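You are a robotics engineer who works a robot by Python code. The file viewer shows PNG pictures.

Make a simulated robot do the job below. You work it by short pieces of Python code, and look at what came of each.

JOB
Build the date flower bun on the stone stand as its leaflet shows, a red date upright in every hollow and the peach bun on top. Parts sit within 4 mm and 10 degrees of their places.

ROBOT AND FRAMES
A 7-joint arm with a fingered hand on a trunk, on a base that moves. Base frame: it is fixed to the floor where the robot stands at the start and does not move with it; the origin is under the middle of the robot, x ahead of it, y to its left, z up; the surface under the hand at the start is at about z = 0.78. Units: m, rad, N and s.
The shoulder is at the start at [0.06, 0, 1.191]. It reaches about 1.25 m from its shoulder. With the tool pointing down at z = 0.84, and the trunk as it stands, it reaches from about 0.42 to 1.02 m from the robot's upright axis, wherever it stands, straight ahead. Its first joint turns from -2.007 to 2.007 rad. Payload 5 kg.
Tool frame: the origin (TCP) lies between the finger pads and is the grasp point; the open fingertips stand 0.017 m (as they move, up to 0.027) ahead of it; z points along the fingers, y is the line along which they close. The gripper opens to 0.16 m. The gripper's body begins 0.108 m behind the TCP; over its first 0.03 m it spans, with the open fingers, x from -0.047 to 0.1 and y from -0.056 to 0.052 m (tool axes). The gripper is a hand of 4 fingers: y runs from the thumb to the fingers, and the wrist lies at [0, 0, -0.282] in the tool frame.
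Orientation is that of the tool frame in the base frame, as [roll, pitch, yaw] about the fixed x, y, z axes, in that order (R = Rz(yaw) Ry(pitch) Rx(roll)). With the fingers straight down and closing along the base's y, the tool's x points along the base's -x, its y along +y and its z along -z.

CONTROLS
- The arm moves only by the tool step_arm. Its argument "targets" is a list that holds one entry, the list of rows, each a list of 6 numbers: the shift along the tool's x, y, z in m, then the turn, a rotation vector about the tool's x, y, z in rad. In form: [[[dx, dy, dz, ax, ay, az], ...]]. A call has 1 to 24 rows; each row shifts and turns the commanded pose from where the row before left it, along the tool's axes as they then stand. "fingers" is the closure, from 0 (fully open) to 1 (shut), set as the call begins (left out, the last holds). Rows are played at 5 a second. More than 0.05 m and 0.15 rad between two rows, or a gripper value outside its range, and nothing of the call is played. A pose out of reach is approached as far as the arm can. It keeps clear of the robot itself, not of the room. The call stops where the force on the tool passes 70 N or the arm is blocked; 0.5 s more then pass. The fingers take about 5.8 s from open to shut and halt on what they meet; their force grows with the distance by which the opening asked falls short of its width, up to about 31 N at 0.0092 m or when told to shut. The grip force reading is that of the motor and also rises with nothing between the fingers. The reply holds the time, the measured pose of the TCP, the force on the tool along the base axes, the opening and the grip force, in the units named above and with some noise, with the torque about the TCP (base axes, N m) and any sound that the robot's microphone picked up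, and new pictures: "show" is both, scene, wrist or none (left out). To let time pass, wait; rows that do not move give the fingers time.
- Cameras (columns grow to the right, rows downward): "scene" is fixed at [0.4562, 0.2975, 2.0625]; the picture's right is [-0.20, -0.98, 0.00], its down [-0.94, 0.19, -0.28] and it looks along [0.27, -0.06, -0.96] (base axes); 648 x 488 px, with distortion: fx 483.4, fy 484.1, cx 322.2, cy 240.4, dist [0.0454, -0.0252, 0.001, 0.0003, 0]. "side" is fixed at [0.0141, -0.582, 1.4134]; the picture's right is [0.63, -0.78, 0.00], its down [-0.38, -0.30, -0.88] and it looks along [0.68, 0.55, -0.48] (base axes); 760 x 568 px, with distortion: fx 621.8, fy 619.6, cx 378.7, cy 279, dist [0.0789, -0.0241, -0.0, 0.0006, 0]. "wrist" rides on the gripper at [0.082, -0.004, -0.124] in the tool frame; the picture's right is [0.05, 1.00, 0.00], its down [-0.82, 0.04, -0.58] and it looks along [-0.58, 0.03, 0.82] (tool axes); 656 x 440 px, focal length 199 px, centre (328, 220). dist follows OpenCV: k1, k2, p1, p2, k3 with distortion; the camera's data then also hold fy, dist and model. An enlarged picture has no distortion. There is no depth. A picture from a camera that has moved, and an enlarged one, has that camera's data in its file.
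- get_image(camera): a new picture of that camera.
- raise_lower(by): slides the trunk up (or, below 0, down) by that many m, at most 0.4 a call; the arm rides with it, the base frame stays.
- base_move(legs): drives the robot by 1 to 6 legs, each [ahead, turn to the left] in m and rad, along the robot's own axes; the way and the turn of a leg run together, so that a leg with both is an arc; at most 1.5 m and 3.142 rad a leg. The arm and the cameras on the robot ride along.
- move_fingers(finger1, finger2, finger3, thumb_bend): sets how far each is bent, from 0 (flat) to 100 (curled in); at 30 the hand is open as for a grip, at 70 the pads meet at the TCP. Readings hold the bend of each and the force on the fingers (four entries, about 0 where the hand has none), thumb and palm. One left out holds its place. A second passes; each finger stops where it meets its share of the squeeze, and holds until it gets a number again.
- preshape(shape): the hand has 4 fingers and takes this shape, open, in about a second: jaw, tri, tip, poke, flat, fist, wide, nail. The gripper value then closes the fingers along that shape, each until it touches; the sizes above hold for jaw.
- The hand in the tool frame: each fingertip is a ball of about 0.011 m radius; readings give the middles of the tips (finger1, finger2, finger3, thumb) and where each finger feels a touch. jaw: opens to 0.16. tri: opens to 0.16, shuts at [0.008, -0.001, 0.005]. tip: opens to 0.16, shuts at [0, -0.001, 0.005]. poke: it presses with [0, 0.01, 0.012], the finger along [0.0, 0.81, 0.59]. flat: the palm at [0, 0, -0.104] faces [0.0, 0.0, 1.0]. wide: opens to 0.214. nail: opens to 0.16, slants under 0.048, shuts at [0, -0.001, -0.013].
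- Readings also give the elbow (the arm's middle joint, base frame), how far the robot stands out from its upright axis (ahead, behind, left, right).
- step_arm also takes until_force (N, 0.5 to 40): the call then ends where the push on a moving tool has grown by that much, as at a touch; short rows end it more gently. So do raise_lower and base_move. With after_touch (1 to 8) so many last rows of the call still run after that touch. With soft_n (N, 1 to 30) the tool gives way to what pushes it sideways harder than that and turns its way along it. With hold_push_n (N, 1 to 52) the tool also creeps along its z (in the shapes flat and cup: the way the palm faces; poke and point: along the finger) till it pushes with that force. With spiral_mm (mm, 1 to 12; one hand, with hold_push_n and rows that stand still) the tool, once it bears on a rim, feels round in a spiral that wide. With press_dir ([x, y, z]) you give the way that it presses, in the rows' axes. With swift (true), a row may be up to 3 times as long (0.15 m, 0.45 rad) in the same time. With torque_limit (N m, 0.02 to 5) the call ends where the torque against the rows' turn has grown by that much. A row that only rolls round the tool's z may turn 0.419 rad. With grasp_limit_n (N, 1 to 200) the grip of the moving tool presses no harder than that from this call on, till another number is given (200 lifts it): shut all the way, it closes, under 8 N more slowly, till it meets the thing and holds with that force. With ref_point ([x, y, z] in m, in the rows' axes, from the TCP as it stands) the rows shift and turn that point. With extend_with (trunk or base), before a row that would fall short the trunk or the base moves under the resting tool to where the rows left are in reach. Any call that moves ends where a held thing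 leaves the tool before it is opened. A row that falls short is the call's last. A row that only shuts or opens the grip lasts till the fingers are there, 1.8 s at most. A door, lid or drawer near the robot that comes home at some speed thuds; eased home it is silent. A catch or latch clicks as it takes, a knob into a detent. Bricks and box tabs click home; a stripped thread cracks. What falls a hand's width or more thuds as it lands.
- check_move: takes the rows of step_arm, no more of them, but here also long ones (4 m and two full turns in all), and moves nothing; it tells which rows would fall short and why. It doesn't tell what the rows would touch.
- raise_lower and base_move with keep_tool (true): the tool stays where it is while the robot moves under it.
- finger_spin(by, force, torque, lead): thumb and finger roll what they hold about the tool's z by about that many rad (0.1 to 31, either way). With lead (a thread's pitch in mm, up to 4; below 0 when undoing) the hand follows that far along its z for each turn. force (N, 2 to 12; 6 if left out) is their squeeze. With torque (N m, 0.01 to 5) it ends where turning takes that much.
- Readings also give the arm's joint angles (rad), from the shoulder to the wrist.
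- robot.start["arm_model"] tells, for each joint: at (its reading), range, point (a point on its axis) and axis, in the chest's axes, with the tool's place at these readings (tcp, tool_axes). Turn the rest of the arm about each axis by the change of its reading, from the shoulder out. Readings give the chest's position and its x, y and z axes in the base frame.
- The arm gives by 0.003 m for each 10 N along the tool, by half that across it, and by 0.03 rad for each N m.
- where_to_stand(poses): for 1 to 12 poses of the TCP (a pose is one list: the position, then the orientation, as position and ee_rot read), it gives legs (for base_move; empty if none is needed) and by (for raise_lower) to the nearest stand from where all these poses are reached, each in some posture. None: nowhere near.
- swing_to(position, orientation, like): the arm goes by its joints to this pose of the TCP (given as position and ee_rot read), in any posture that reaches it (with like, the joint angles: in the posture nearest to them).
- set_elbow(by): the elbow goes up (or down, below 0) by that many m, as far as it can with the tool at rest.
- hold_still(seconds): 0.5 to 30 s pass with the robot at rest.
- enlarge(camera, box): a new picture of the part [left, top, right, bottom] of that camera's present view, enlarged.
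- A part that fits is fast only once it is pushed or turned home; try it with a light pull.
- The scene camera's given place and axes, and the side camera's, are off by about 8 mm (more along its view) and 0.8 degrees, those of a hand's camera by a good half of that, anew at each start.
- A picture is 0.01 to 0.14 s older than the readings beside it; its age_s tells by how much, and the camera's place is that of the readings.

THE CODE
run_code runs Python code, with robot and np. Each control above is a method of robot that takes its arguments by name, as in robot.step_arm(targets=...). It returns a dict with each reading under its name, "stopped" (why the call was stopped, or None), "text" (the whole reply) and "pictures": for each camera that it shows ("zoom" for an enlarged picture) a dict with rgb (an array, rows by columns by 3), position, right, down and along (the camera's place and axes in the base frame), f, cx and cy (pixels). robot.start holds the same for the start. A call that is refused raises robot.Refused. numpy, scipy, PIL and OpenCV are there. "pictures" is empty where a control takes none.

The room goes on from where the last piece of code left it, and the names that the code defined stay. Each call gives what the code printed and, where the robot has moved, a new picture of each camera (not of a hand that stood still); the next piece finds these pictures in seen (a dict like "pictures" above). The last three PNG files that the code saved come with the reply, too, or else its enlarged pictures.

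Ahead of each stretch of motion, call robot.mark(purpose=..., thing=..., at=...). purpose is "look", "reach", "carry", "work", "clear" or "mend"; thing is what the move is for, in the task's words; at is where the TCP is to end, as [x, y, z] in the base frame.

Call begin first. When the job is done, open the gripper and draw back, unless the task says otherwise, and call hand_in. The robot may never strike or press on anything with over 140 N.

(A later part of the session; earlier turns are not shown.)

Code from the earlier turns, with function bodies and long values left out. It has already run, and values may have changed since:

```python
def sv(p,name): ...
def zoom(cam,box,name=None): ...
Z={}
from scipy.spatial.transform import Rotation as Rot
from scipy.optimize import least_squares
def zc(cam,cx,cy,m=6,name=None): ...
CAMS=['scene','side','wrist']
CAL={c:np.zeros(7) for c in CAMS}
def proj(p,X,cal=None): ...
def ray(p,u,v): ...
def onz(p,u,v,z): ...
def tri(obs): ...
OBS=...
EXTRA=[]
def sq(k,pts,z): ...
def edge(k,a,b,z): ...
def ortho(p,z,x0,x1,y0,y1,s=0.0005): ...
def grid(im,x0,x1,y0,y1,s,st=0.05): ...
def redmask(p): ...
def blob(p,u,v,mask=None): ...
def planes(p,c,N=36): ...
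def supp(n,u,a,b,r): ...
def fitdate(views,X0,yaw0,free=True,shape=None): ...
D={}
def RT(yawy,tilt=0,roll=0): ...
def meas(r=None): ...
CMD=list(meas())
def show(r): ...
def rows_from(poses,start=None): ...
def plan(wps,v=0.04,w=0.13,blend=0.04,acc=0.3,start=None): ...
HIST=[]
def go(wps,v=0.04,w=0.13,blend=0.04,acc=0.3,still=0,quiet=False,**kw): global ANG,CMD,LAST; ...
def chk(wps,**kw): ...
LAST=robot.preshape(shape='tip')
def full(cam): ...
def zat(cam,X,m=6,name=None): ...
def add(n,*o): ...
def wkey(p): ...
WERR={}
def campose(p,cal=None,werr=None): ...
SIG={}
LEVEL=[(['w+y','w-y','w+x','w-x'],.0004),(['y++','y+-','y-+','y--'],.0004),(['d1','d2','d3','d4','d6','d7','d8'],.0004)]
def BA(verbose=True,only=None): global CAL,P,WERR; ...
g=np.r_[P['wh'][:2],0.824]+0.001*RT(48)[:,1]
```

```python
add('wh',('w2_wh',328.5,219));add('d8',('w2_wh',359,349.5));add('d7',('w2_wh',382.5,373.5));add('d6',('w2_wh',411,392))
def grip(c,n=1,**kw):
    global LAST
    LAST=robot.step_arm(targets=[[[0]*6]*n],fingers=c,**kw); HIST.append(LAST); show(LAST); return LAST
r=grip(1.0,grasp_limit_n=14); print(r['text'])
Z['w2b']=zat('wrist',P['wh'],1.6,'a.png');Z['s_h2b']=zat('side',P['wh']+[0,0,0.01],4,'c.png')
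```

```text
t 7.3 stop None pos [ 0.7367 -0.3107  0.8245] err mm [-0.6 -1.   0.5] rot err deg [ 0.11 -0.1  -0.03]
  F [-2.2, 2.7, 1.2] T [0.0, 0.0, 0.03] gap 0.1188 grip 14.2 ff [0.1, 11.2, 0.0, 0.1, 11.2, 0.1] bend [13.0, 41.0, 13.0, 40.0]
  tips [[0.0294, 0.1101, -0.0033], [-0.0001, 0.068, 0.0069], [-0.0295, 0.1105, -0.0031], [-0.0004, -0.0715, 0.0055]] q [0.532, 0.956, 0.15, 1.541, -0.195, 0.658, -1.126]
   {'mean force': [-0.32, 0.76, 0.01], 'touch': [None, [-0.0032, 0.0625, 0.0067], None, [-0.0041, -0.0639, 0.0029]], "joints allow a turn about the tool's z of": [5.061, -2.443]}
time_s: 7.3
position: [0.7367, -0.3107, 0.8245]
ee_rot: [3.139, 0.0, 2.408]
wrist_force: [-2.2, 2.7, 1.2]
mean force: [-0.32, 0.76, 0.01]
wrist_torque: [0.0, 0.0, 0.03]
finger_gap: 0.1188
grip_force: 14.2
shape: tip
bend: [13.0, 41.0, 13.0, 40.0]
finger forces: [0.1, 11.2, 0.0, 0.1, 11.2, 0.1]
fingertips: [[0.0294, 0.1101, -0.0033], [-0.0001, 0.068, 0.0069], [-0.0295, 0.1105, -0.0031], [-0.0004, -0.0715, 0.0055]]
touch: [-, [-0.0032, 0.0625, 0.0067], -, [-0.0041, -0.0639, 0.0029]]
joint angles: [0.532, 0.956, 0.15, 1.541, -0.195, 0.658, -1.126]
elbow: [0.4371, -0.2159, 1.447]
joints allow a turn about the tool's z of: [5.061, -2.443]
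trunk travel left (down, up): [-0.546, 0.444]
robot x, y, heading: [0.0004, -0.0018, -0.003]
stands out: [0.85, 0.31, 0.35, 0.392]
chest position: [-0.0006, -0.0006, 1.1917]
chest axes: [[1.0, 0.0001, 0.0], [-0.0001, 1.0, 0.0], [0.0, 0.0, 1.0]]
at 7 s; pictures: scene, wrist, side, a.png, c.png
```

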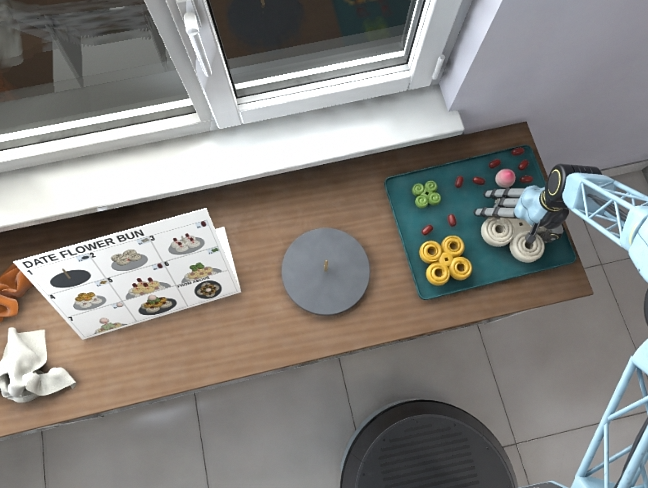

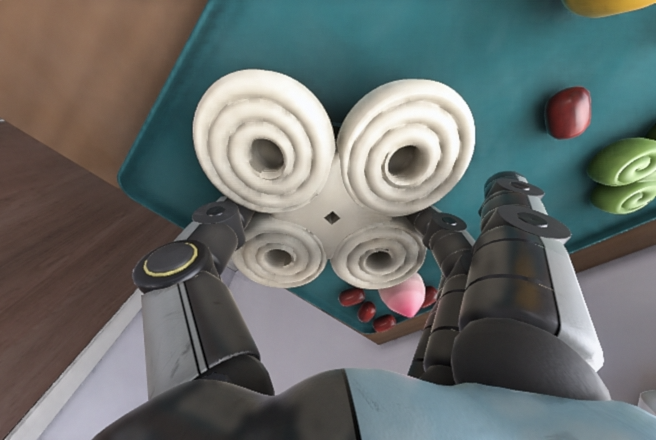

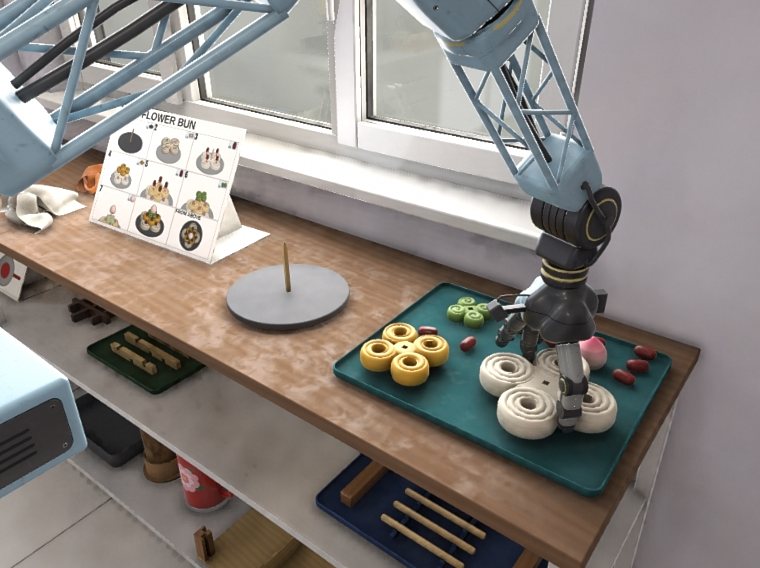

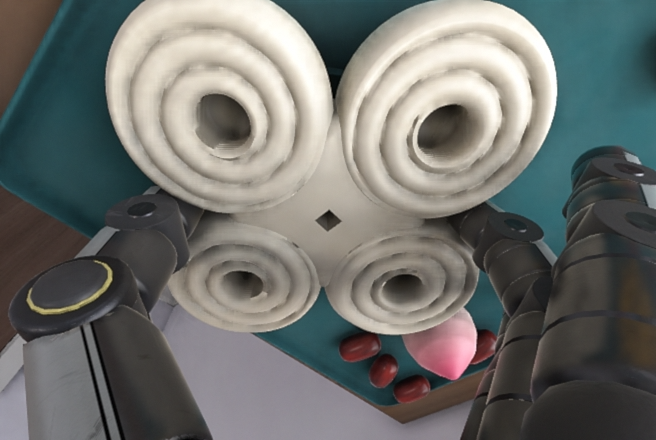

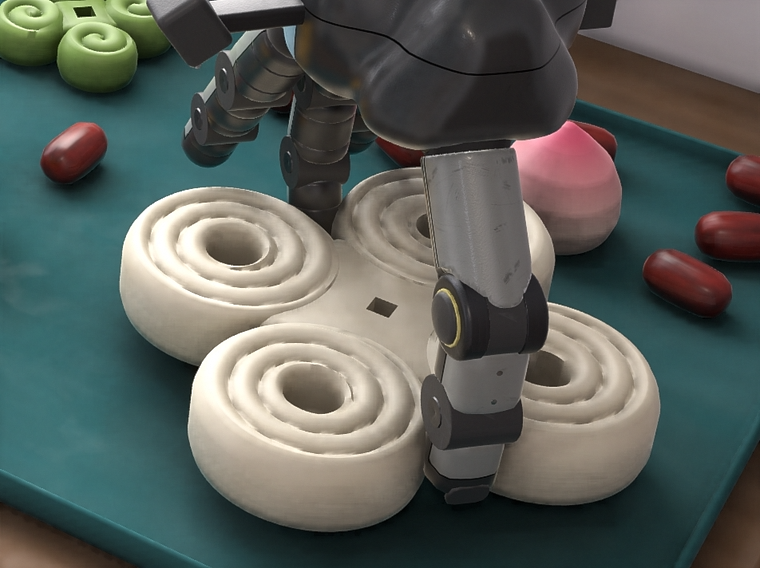

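```python
T=P['tip'].copy()
robot.mark(purpose='carry',thing='white bottom tier',at=[float(T[0]),float(T[1]),0.833])
c=CMD[0].copy()
go([([c[0],c[1],0.93],(48,0,0)),([T[0],T[1]-0.11,0.962],(28,0,0))],v=0.04,blend=0.06,acc=0.2)
Z['w3_sk']=zat('wrist',P['tip']-[0,0,0.04],5,'a.png');Z['w3_wh']=zc('wrist',332,217,3,'b.png');Z['s3_wh']=zat('side',CMD[0],5,'c.png')
print(proj(Z['w3_sk'],P['tip']))
```

```text
rows 17
t 11.2 stop None pos [0.7231 0.1166 0.9591] err mm [ 1.   1.1 -2.9] rot err deg [-0.04  0.08  0.32]
  F [-0.3, 0.1, -3.6] T [-0.01, -0.03, 0.01] gap 0.1246 grip 14.2 ff [0.1, 11.5, 0.1, 0.0, 13.3, 0.0] bend [27.0, 42.0, 27.0, 38.0]
  tips [[0.0299, 0.0943, 0.0049], [-0.0004, 0.0662, 0.0065], [-0.0298, 0.0932, 0.0048], [0.0003, -0.0715, 0.0055]] q [-0.105, 0.656, 0.091, 1.77, -0.082, 0.719, -0.255]
   {'touch': [None, [-0.0021, 0.0618, 0.0065], None, [-0.0019, -0.0649, 0.0052]], "joints allow a turn about the tool's z of": [4.189, -3.491]}
[406.6289 199.9031]
at 11 s; pictures: scene, wrist, side, a.png, b.png, c.png
```

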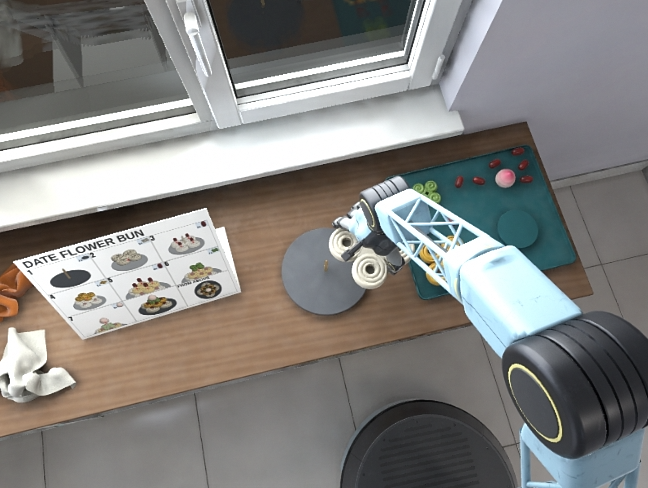

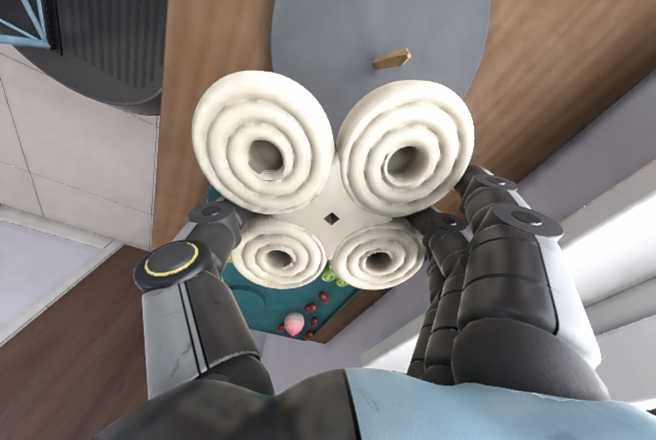

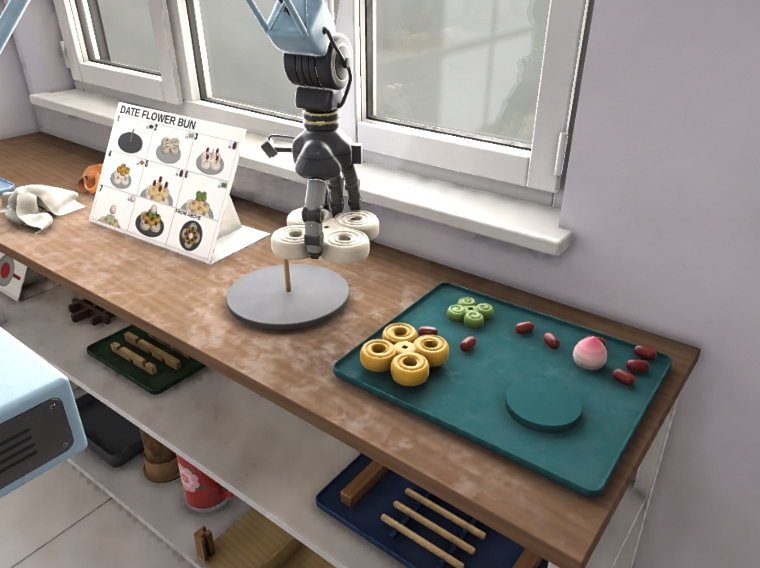

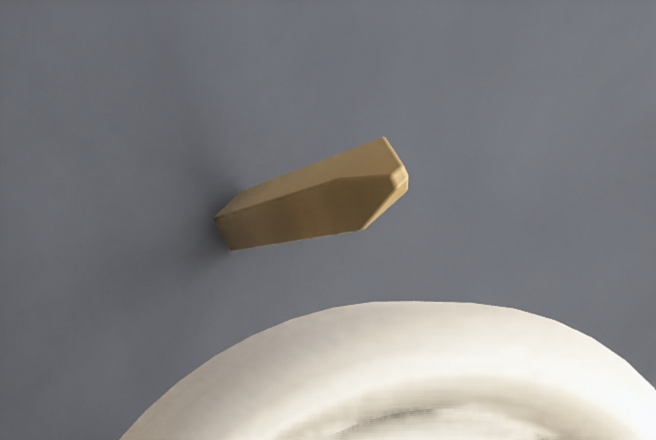

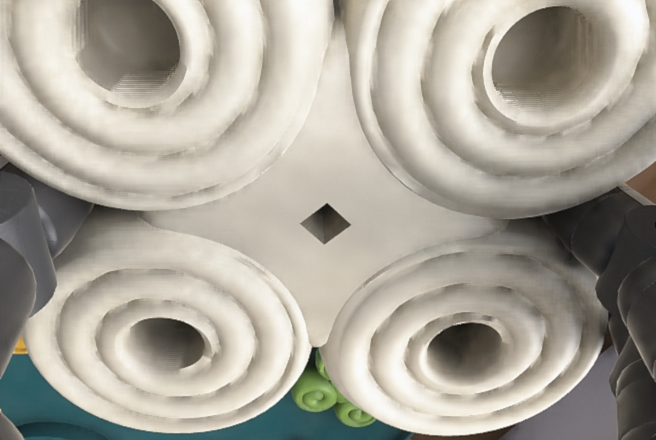

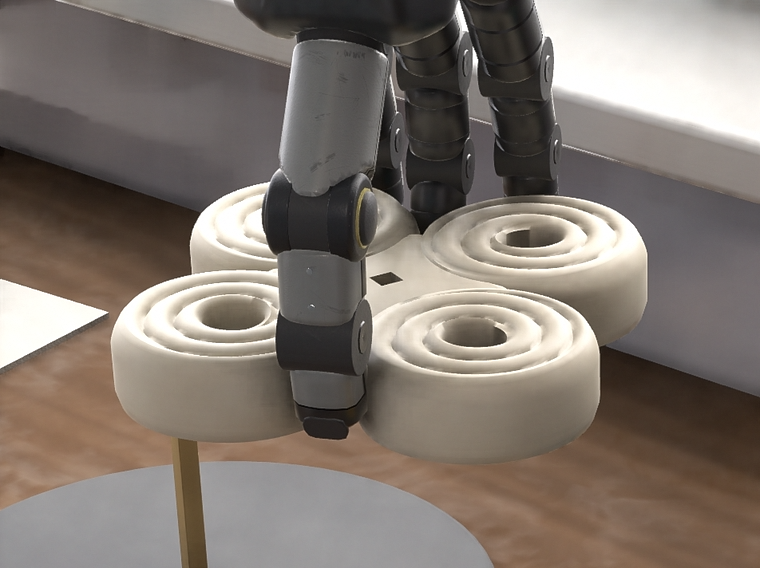

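```python
add('tip',('w3_sk',399.5,179));add('wh3',('w3_wh',326,223.5),('s3_wh',386,279))
add('wh2b',('w2b',328.5,220.5),('s_h2b',381.5,307))
Z['w3_d']=zat('wrist',[0.89,-0.29,0.8],6,'a.png');Z['c3_w']=zat('scene',CMD[0]+[0,0.05,0],6,'b.png');Z['w3_sk2']=zat('wrist',P['tip']-[0,0,0.04],11,'c.png')
Z['c3_d']=zat('scene',[0.9,-0.31,0.8],6);Z['s3_d']=zat('side',[0.9,-0.35,0.8],6);Z['w3_all']=zc('wrist',332,180,1.9)
print({n:np.round(proj(Z['w3_d'],P[n])).tolist() for n in P})
```

```text
{'wh': [-49.0, 209.0], 'w+y': [-11.0, 134.0], 'w+x': [96.0, 249.0], 'w-y': [-88.0, 281.0], 'w-x': [-209.0, 173.0], 'yh': [-0.0, -205.0], 'y++': [129.0, -236.0], 'y-+': [-84.0, -314.0], 'y--': [-132.0, -171.0], 'y+-': [67.0, -105.0], 'gh': [552.0, -29.0], 'tip': [964.0, -1324.0], 'd1': [328.0, -192.0], 'd2': [269.0, -50.0], 'd3': [452.0, 109.0], 'd4': [372.0, 170.0], 'ptip': [271.0, 337.0], 'd8': [202.0, 289.0], 'd7': [280.0, 317.0], 'd6': [361.0, 336.0], 'tc': [461.0, 393.0]}
at 11 s; pictures: a.png, b.png, c.png
```

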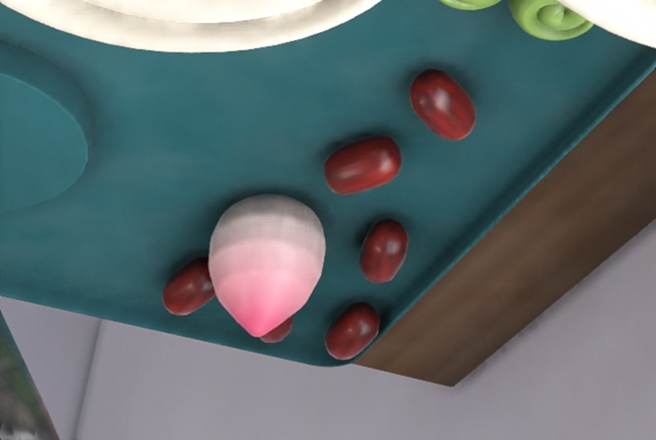

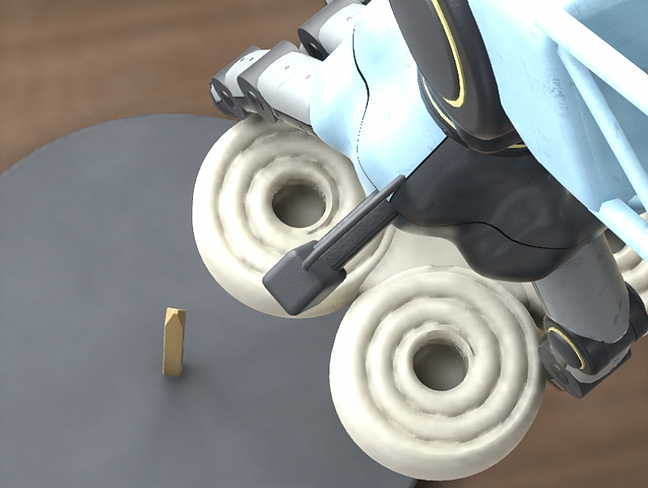

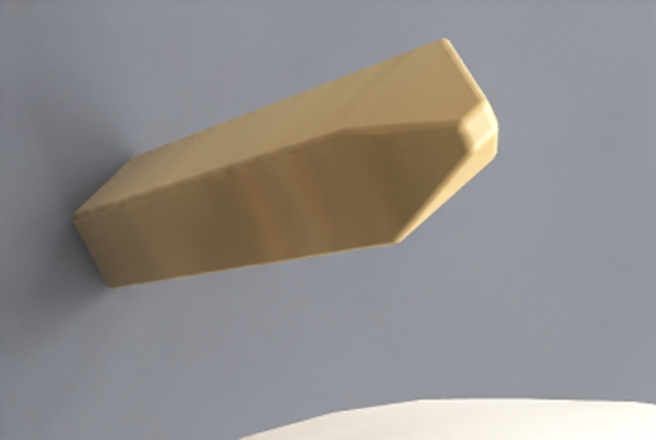

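```python
add('d3',('w3_d',442.5,104.5));add('d4',('w3_d',362.5,165.5));add('d6',('w3_d',352.5,331.5));add('ptip',('w3_d',256,336));add('tc',('w3_d',453,387))
add('d5',('w3_d',384,251),('c_d',294,269));LEVEL[2][0].append('d5')
BA()
p,R=meas()
print('hole in tool',R.T@(P['wh3']-p))
p2,R2=Z['w2b']['pose'][0],Rot.from_euler('xyz',Z['w2b']['pose'][1]).as_matrix();print(R2.T@(P['wh2b']-p2))
zs=P['tip'][2]
edge('w3_sk2',(343,129),(446,37),zs-0.012);edge('w3_sk2',(343,129),(399,243),zs-0.012);edge('w3_sk2',(446,37),(399,243),zs-0.012);edge('w3_sk2',(74,217),(110,288),zs-0.107)
sq('w3_wh',[(327,203),(351,224),(324.5,244),(301,223.5)],P['wh3'][2])
sv(Z['w3_all'],'a.png')
print(tri([('c3_w',440,363),('s3_wh',233,311)]))
```

```text
cost 40.90758455410746 dof 110
scene [  2.3   1.9 -11.8  -6.8   1.7  -9.8  -1.1] sd [3.6 3.3 5.4 2.8 3.  2.  2.9]
side [ 0.   2.9 -2.4 -0.6 -6.5 -4.8 -0.2] sd [2.4 3.4 3.8 2.8 2.2 1.4 2.7]
wrist [-3.5 -1.1 -1.1 -3.4  7.4  6.4  0.3] sd [1.1 1.9 2.7 2.  1.9 2.1 2.6]
werr [ 0.5825 -0.1649  1.1445] [-0.1  0.3  0.  -0.3 -0.6  0.3]
werr [ 0.6726 -0.258   0.9476] [ 0.   0.2  0.  -0.2  0.   0. ]
werr [ 0.6732 -0.2568  0.9991] [-0.2 -0.4 -0.3  1.8 -0.2  0.4]
werr [ 0.6737 -0.2596  0.9474] [ 0.   0.1 -0.  -0.2  0.   0.1]
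werr [0.6794 0.1869 1.0849] [ 0.1 -0.2  0.3 -1.1  1.5 -0.3]
wh [ 0.7358 -0.3079  0.8293] sd [1.  1.  3.2] [(0.6, -0.3), (0.2, -0.2), (-0.2, -0.3), (-0.3, 0.3), (0.1, 0.2)]
w+y [ 0.7319 -0.2475  0.831 ] sd [1.1 1.1 3.2] [(-2.2, 1.7), (-1.5, 2.3), (2.5, 0.2), (1.1, 1.1)]
w+x [ 0.7949 -0.3042  0.8311] sd [1.3 1.1 3.2] [(-2.2, 1.9), (-1.2, 0.8), (0.8, 0.6)]
w-y [ 0.7382 -0.3669  0.8311] sd [1.2 1.2 3.2] [(-0.1, 0.6), (0.5, 1.0), (-1.0, -0.3)]
w-x [ 0.6761 -0.3105  0.8312] sd [1.1 1.1 3.2] [(0.3, 0.3), (0.8, -0.4), (-2.1, 0.7), (-1.1, -0.5)]
yh [ 0.6814 -0.0896  0.8248] sd [1.1 1.  3.2] [(0.2, -0.3), (-0.2, -0.6), (-0.4, -0.2)]
y++ [ 0.7092 -0.0576  0.8261] sd [1.2 1.2 3.2] [(3.4, -1.5), (3.0, 2.3), (-2.4, 3.4)]
y-+ [ 0.6488 -0.0609  0.8262] sd [1.2 1.1 3.2] [(1.7, -0.5), (1.8, 2.0), (-1.5, 2.1)]
y-- [ 0.652  -0.1216  0.8263] sd [1.2 1.1 3.2] [(0.9, -1.6), (2.2, 0.1), (-0.5, 3.2)]
y+- [ 0.7129 -0.1185  0.8261] sd [1.2 1.1 3.2] [(2.2, 0.3), (1.4, 3.6), (-1.9, 1.9)]
gh [ 0.8793 -0.0924  0.8046] sd [1.1 0.9 3.4] [(-0.3, -0.1), (0.7, -0.1), (-0.4, 0.0), (0.2, -0.8)]
tip [0.7198 0.2281 0.9033] sd [1.2 1.1 3.4] [(-0.3, 0.1), (-0.2, -0.0), (0.1, -0.3), (0.2, 0.8)]
d1 [ 0.7766 -0.0692  0.797 ] sd [1.1 1.  3.3] [(-0.3, -0.1), (-0.1, 0.6), (-0.2, 1.4)]
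d2 [ 0.7906 -0.1433  0.7962] sd [1.1 0.9 3.3] [(-0.2, 0.7), (-0.6, -0.8), (-0.3, -0.8), (0.4, 0.9)]
d3 [ 0.8974 -0.1935  0.7963] sd [1.1 1.  3.3] [(-0.1, 0.4), (-0.6, -0.6), (-0.2, -0.5), (0.6, 0.4)]
d4 [ 0.8897 -0.2487  0.7967] sd [1.1 1.  3.3] [(-0.1, -0.4), (0.4, 0.0), (-0.1, 1.2), (0.0, 0.3)]
ptip [ 0.8802 -0.3187  0.8407] sd [1.3 1.1 3.3] [(-0.7, -0.4), (3.4, 1.3), (0.5, -0.1), (2.4, -0.4)]
d8 [ 0.8685 -0.3802  0.7964] sd [1.2 1.1 3.3] [(-0.3, -0.6), (0.5, -0.9), (-0.1, -0.6)]
d7 [ 0.9123 -0.3857  0.7963] sd [1.2 1.1 3.3] [(-0.4, -0.2), (-0.1, -0.2), (-0.1, -0.1), (0.1, 0.4)]
d6 [ 0.9559 -0.3824  0.7964] sd [1.2 1.1 3.3] [(-0.1, 0.2), (-0.0, -0.4), (0.1, -0.1), (-0.1, 0.2), (-0.2, -0.5)]
tc [ 1.0514 -0.4441  0.7805] sd [2.  1.6 3.6] [(-0.6, -0.1), (0.1, -0.9), (-1.1, 0.5), (-0.0, 0.3)]
wh3 [0.7226 0.117  0.9652] sd [1.1 1.1 3.2] [(-0.6, -1.5), (1.4, -1.0)]
wh2b [ 0.7364 -0.3086  0.829 ] sd [1.3 1.  3.3] [(0.0, 0.2), (-0.2, 0.1)]
d5 [ 0.9323 -0.3071  0.7963] sd [1.2 1.1 3.3] [(-0.3, 0.3), (-0.3, -0.1)]
hole in tool [ 0.0006 -0.0003 -0.0061]
[ 0.0016  0.0014 -0.0045]
w3_sk2 [0.7145 0.2261 0.8913] [0.7172 0.2334 0.8913] 7.723119286825733 69.86798293282966
w3_sk2 [0.7145 0.2261 0.8913] [0.7222 0.2235 0.8913] 8.120059919022825 -18.785690040819716
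w3_sk2 [0.7172 0.2334 0.8913] [0.7222 0.2235 0.8913] 11.07406943315176 -62.98953298479807
w3_sk2 [0.7143 0.2256 0.7963] [0.7213 0.2229 0.7963] 7.5057384502973195 -21.026197658449558
w3_wh centre [0.723  0.1166 0.9652] sides [8.616  8.8879 8.6239 8.6787] ang [-14.818  -15.3582 -16.2087 -15.4071]
[0.6651 0.1347 0.9677]
at 11 s; pictures: a.png
```

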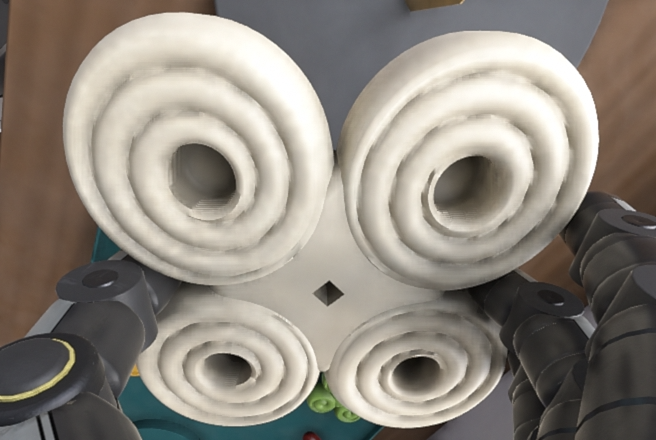

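```python
d=P['tip']-P['wh3']; g=CMD[0]+[d[0],d[1],0]; g[2]=0.944
robot.mark(purpose='carry',thing='white bottom tier',at=[float(g[0]),float(g[1]),0.826])
go([(g+[0,0,0.018],(26,0,0)),(g,(26,0,0))],v=0.03,blend=0.03,acc=0.25)
Z['w4']=zc('wrist',332,217,3,'a.png');Z['s4']=zat('side',CMD[0]-[0,0,0.02],6,'b.png');Z['c4']=zat('scene',CMD[0],6,'c.png')
```

```text
rows 8
t 13.4 stop None pos [0.7222 0.2252 0.944 ] err mm [ 2.8 -1.5  0. ] rot err deg [ 0.27  0.09 -0.09]
  F [-0.4, -0.1, -3.4] T [0.0, 0.01, -0.01] gap 0.1246 grip 13.9 ff [0.1, 11.6, 0.1, 0.0, 13.3, 0.1] bend [27.0, 42.0, 27.0, 38.0]
  tips [[0.0299, 0.0943, 0.0049], [-0.0004, 0.0662, 0.0065], [-0.0298, 0.0932, 0.0048], [0.0003, -0.0715, 0.0055]] q [-0.265, 0.716, 0.084, 1.698, -0.073, 0.733, -0.068]
   {'touch': [None, [-0.002, 0.062, 0.0074], None, [-0.0016, -0.0649, 0.005]], "joints allow a turn about the tool's z of": [3.84, -3.665]}
at 13 s; pictures: scene, wrist, side, a.png, b.png, c.png
```

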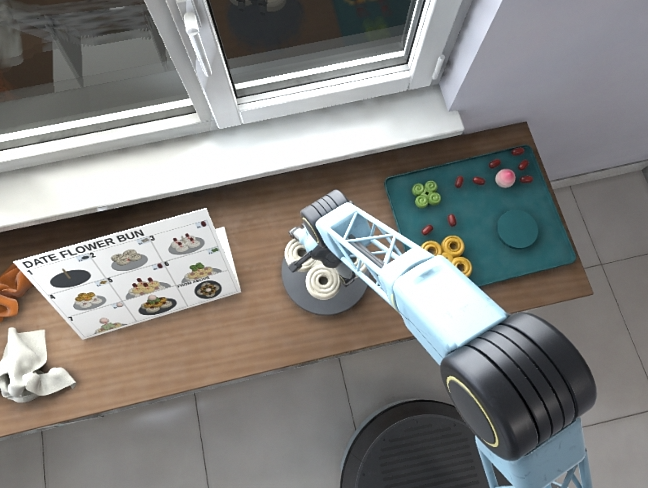

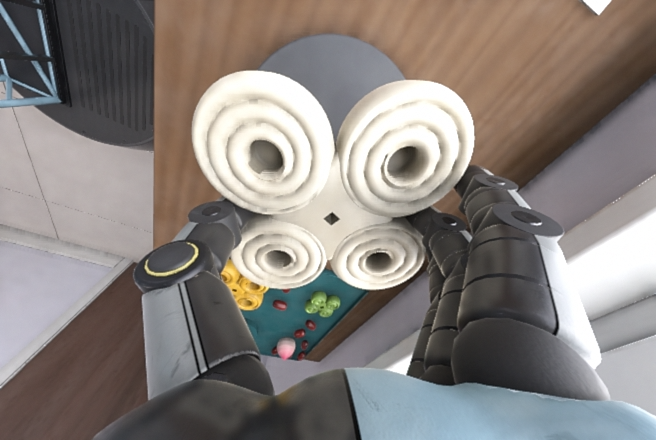

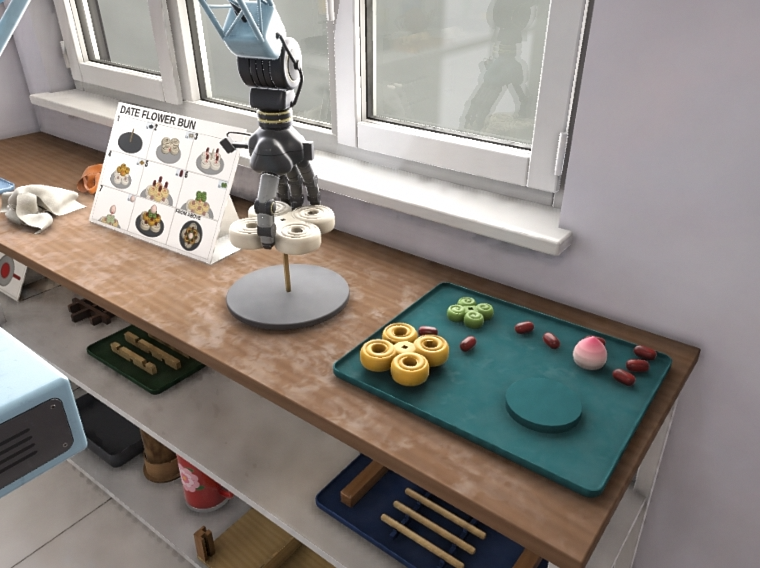

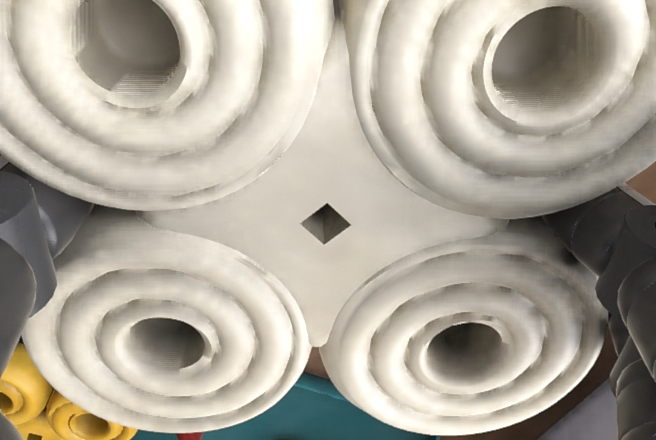

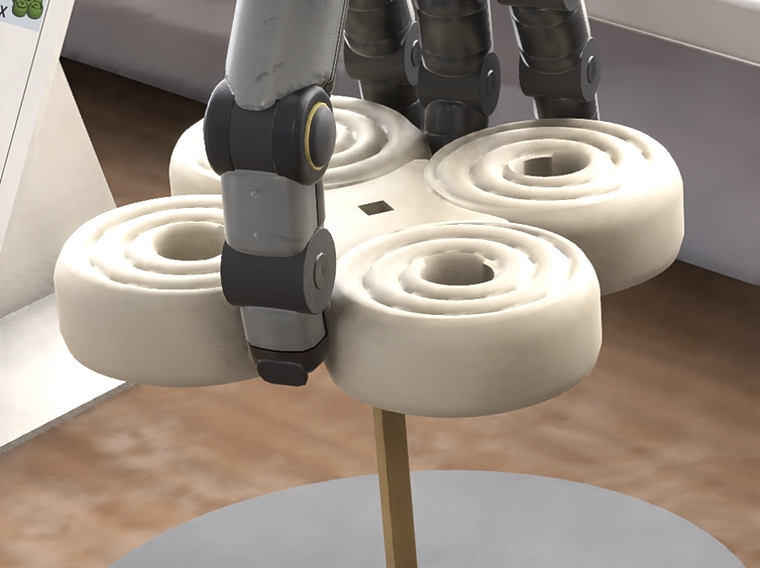

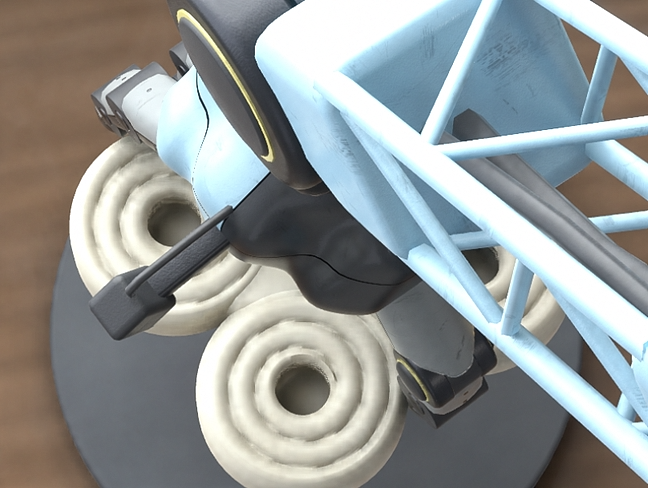

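```python
print('tip',P['tip'])
print('hole w+s',tri([('w4',326,223.5),('s4',376,208)]), Z['w4']['position'])
h=tri([('c4',304,385),('s4',190,240)]);print('hollow',h,'centre',h[:2]+0.0595*np.array([np.cos(np.radians(-19)),np.sin(np.radians(-19))]))
print(onz(Z['c4'],301,394,0.945)[:2]+0.0595*np.array([np.cos(np.radians(-19)),np.sin(np.radians(-19))]))
print(proj(Z['s4'],np.r_[P['tip'][:2],0.948]))
```

```text
tip [0.7198 0.2281 0.9033]
hole w+s [0.7214 0.2269 0.9491] [0.6827 0.2974 1.0683]
hollow [0.6635 0.2463 0.9523] centre [0.7197 0.2269]
[0.7184 0.2281]
[371.9646 210.2246]
at 13 s; pictures: none, as the robot has not moved
```

```python
g=CMD[0]+[-0.0006,0.001,0]
r=go([(np.r_[g[:2],0.938],(26,0,0)),(np.r_[g[:2],0.820],(26,0,0))],v=0.008,blend=0.002,acc=0.5,until_force=6)
Z['s5']=zat('side',CMD[0],5,'b.png')
```

```text
time_s: 19.3
position: [0.7201, 0.2276, 0.8199]
ee_rot: [3.137, -0.006, 2.022]
wrist_force: [-0.6, -0.7, -2.2]
wrist_torque: [0.06, -0.1, 0.0]
finger_gap: 0.1231
grip_force: 14.0
shape: tip
bend: [27.0, 42.0, 27.0, 38.0]
finger forces: [0.1, 12.7, 0.0, 0.0, 14.1, 0.1]
fingertips: [[0.0299, 0.0943, 0.0049], [-0.0004, 0.0662, 0.0065], [-0.0298, 0.0932, 0.0048], [0.0003, -0.0715, 0.0055]]
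touch: [-, [-0.0009, 0.0607, 0.0073], -, [-0.0018, -0.0657, 0.0055]]
joint angles: [-0.281, 0.897, 0.066, 1.686, -0.087, 0.559, -0.054]
elbow: [0.4609, 0.1202, 1.4688]
joints allow a turn about the tool's z of: [3.84, -3.665]
trunk travel left (down, up): [-0.546, 0.444]
robot x, y, heading: [0.0004, -0.0018, -0.003]
stands out: [0.835, 0.31, 0.35, 0.35]
chest position: [-0.0004, -0.0004, 1.1916]
chest axes: [[1.0, 0.0, -0.0002], [0.0, 1.0, -0.0001], [0.0002, 0.0001, 1.0]]
stopped in row 17: the force on the tool changed by as much as was asked; the commanded pose now lies on the row's line, as far along as the tool got
at 19 s; pictures: scene, wrist, side, b.png
```

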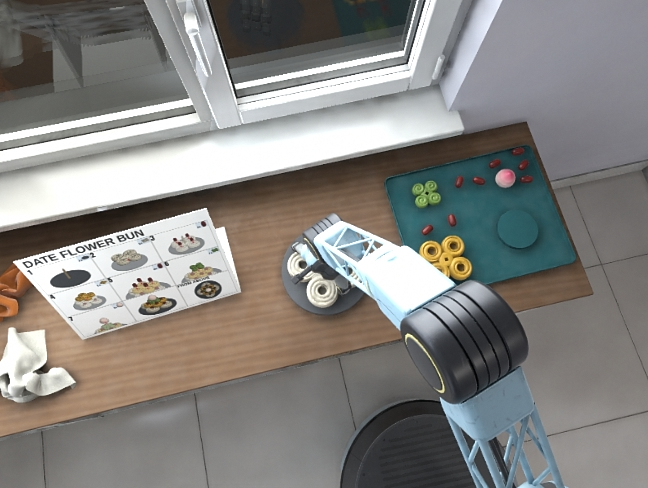

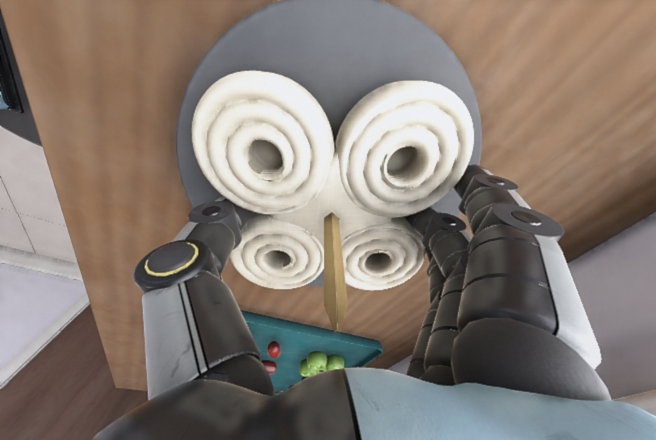

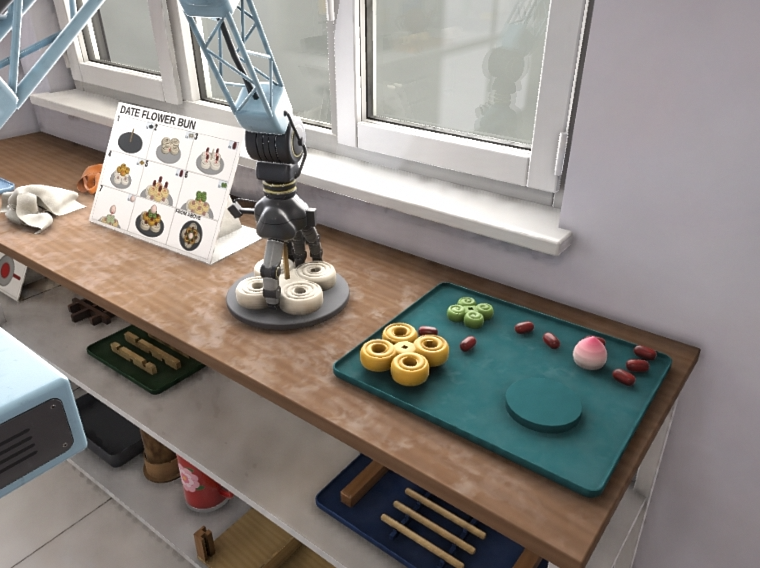

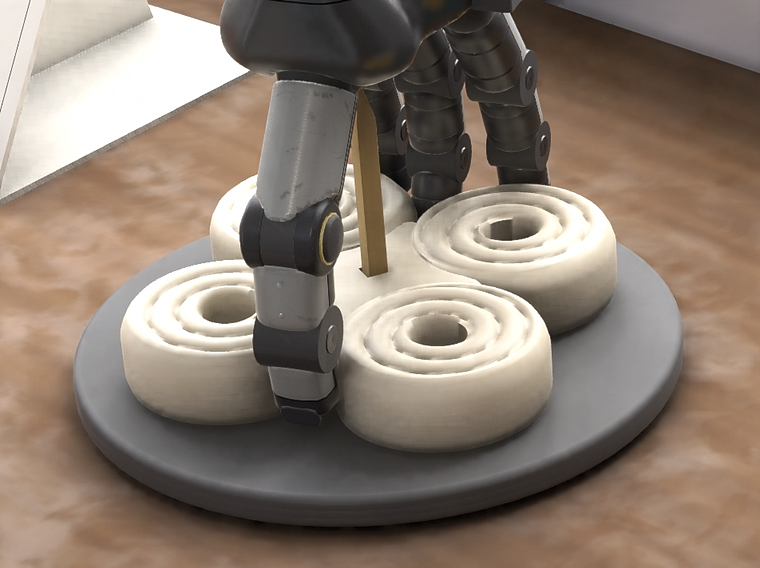

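```python
CMD=[np.r_[g[:2],0.8205],RT(26)]
def toolpose(p):
    """TCP pose as given with a wrist picture"""
    s=robot.start['pictures']['wrist']; s['cam']='wrist'; campose(s); campose(p)
    Rc=RT(90).T@s['_R']; R=p['_R']@Rc.T
    return np.array(p['position'])-R@np.array([0.082,-0.004,-0.124]),R
p,R=toolpose(Z['w2_wh'])
for n,a,b in [('thPIP',(78,285),(447,318)),('thDIP',(108,212),(452,433)),('f2DIP',(538,229),(285,143)),('f1DIP',(645,176),(197,103)),('f1PIP',(650,228),(224,73))]:
    print(n,R.T@(tri([('w2_wh',*a),('s_h2',*b)])-p))
p,R=toolpose(Z['w2b'])
for n,a,b in [('thPIP',(70,288),(445,316)),('thDIP',(141,209),(435,410)),('f2DIP',(517,226),(287,161)),('f1DIP',(630,168),(199,124)),('f1PIP',(645,220),(227,78))]:
    print(n,R.T@(tri([('w2b',*a),('s_h2b',*b)])-p))
Z['w5']=zc('wrist',332,230,1.6,'a.png');sv(Z['s3_d'],'b.png');sv(Z['c3_d'],'c.png')
S0=robot.start['pictures']
for c in CAMS: S0[c]['cam']=c
for n,a,b in [('leaf BR',(241,292),(209,264)),('leaf TR',(206,209),(246,129)),('leaf BL',(82,339),(90,221)),('leaf TL',(12,261),(120,102))]:
    print(n,tri([(S0['scene'],*a),(S0['side'],*b)]))
for i,y in [(5,-70),(6,-87),(7,-53),(8,85)]:
    D[i]=fitdate(['c3_d']+(['s3_d'] if i>5 else [])+(['w3_d'] if i<7 else ['w1_d']),P['d%d'%i],y)
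```

```text
thPIP [ 0.0154 -0.0713 -0.0603]
thDIP [ 0.0133 -0.0842 -0.0209]
f2DIP [ 0.0128  0.0841 -0.0231]
f1DIP [ 0.0481  0.0879 -0.0434]
f1PIP [ 0.0579  0.0433 -0.0869]
thPIP [ 0.0149 -0.0729 -0.0622]
thDIP [ 0.0128 -0.0728 -0.0205]
f2DIP [ 0.0109  0.0774 -0.0194]
f1DIP [ 0.0369  0.1099 -0.0176]
f1PIP [ 0.042   0.0745 -0.0621]
leaf BR [0.706  0.4635 0.7833]
leaf TR [0.8561 0.4787 1.0455]
leaf BL [0.6638 0.8916 0.78  ]
leaf TL [0.8161 0.9087 1.0464]
[ 0.9322 -0.3069  0.7965] yaw -73.6 L 36.6 D 19.4 r 10.4 rms 0.21 [-0.12, 0.1]
[ 0.9418 -0.3563  0.8111] yaw -65.3 L 294.6 D 36.3 r 199.4 rms 33.74 [15.25, -42.06, 0.23]
[ 0.9121 -0.3854  0.797 ] yaw -54.0 L 35.5 D 19.9 r 10.3 rms 0.21 [-0.09, 0.03, 0.05]
[ 0.8682 -0.3801  0.7971] yaw 79.9 L 34.6 D 19.3 r 8.7 rms 0.26 [-0.07, -0.03, 0.13]
at 19 s; pictures: a.png, b.png, c.png
```

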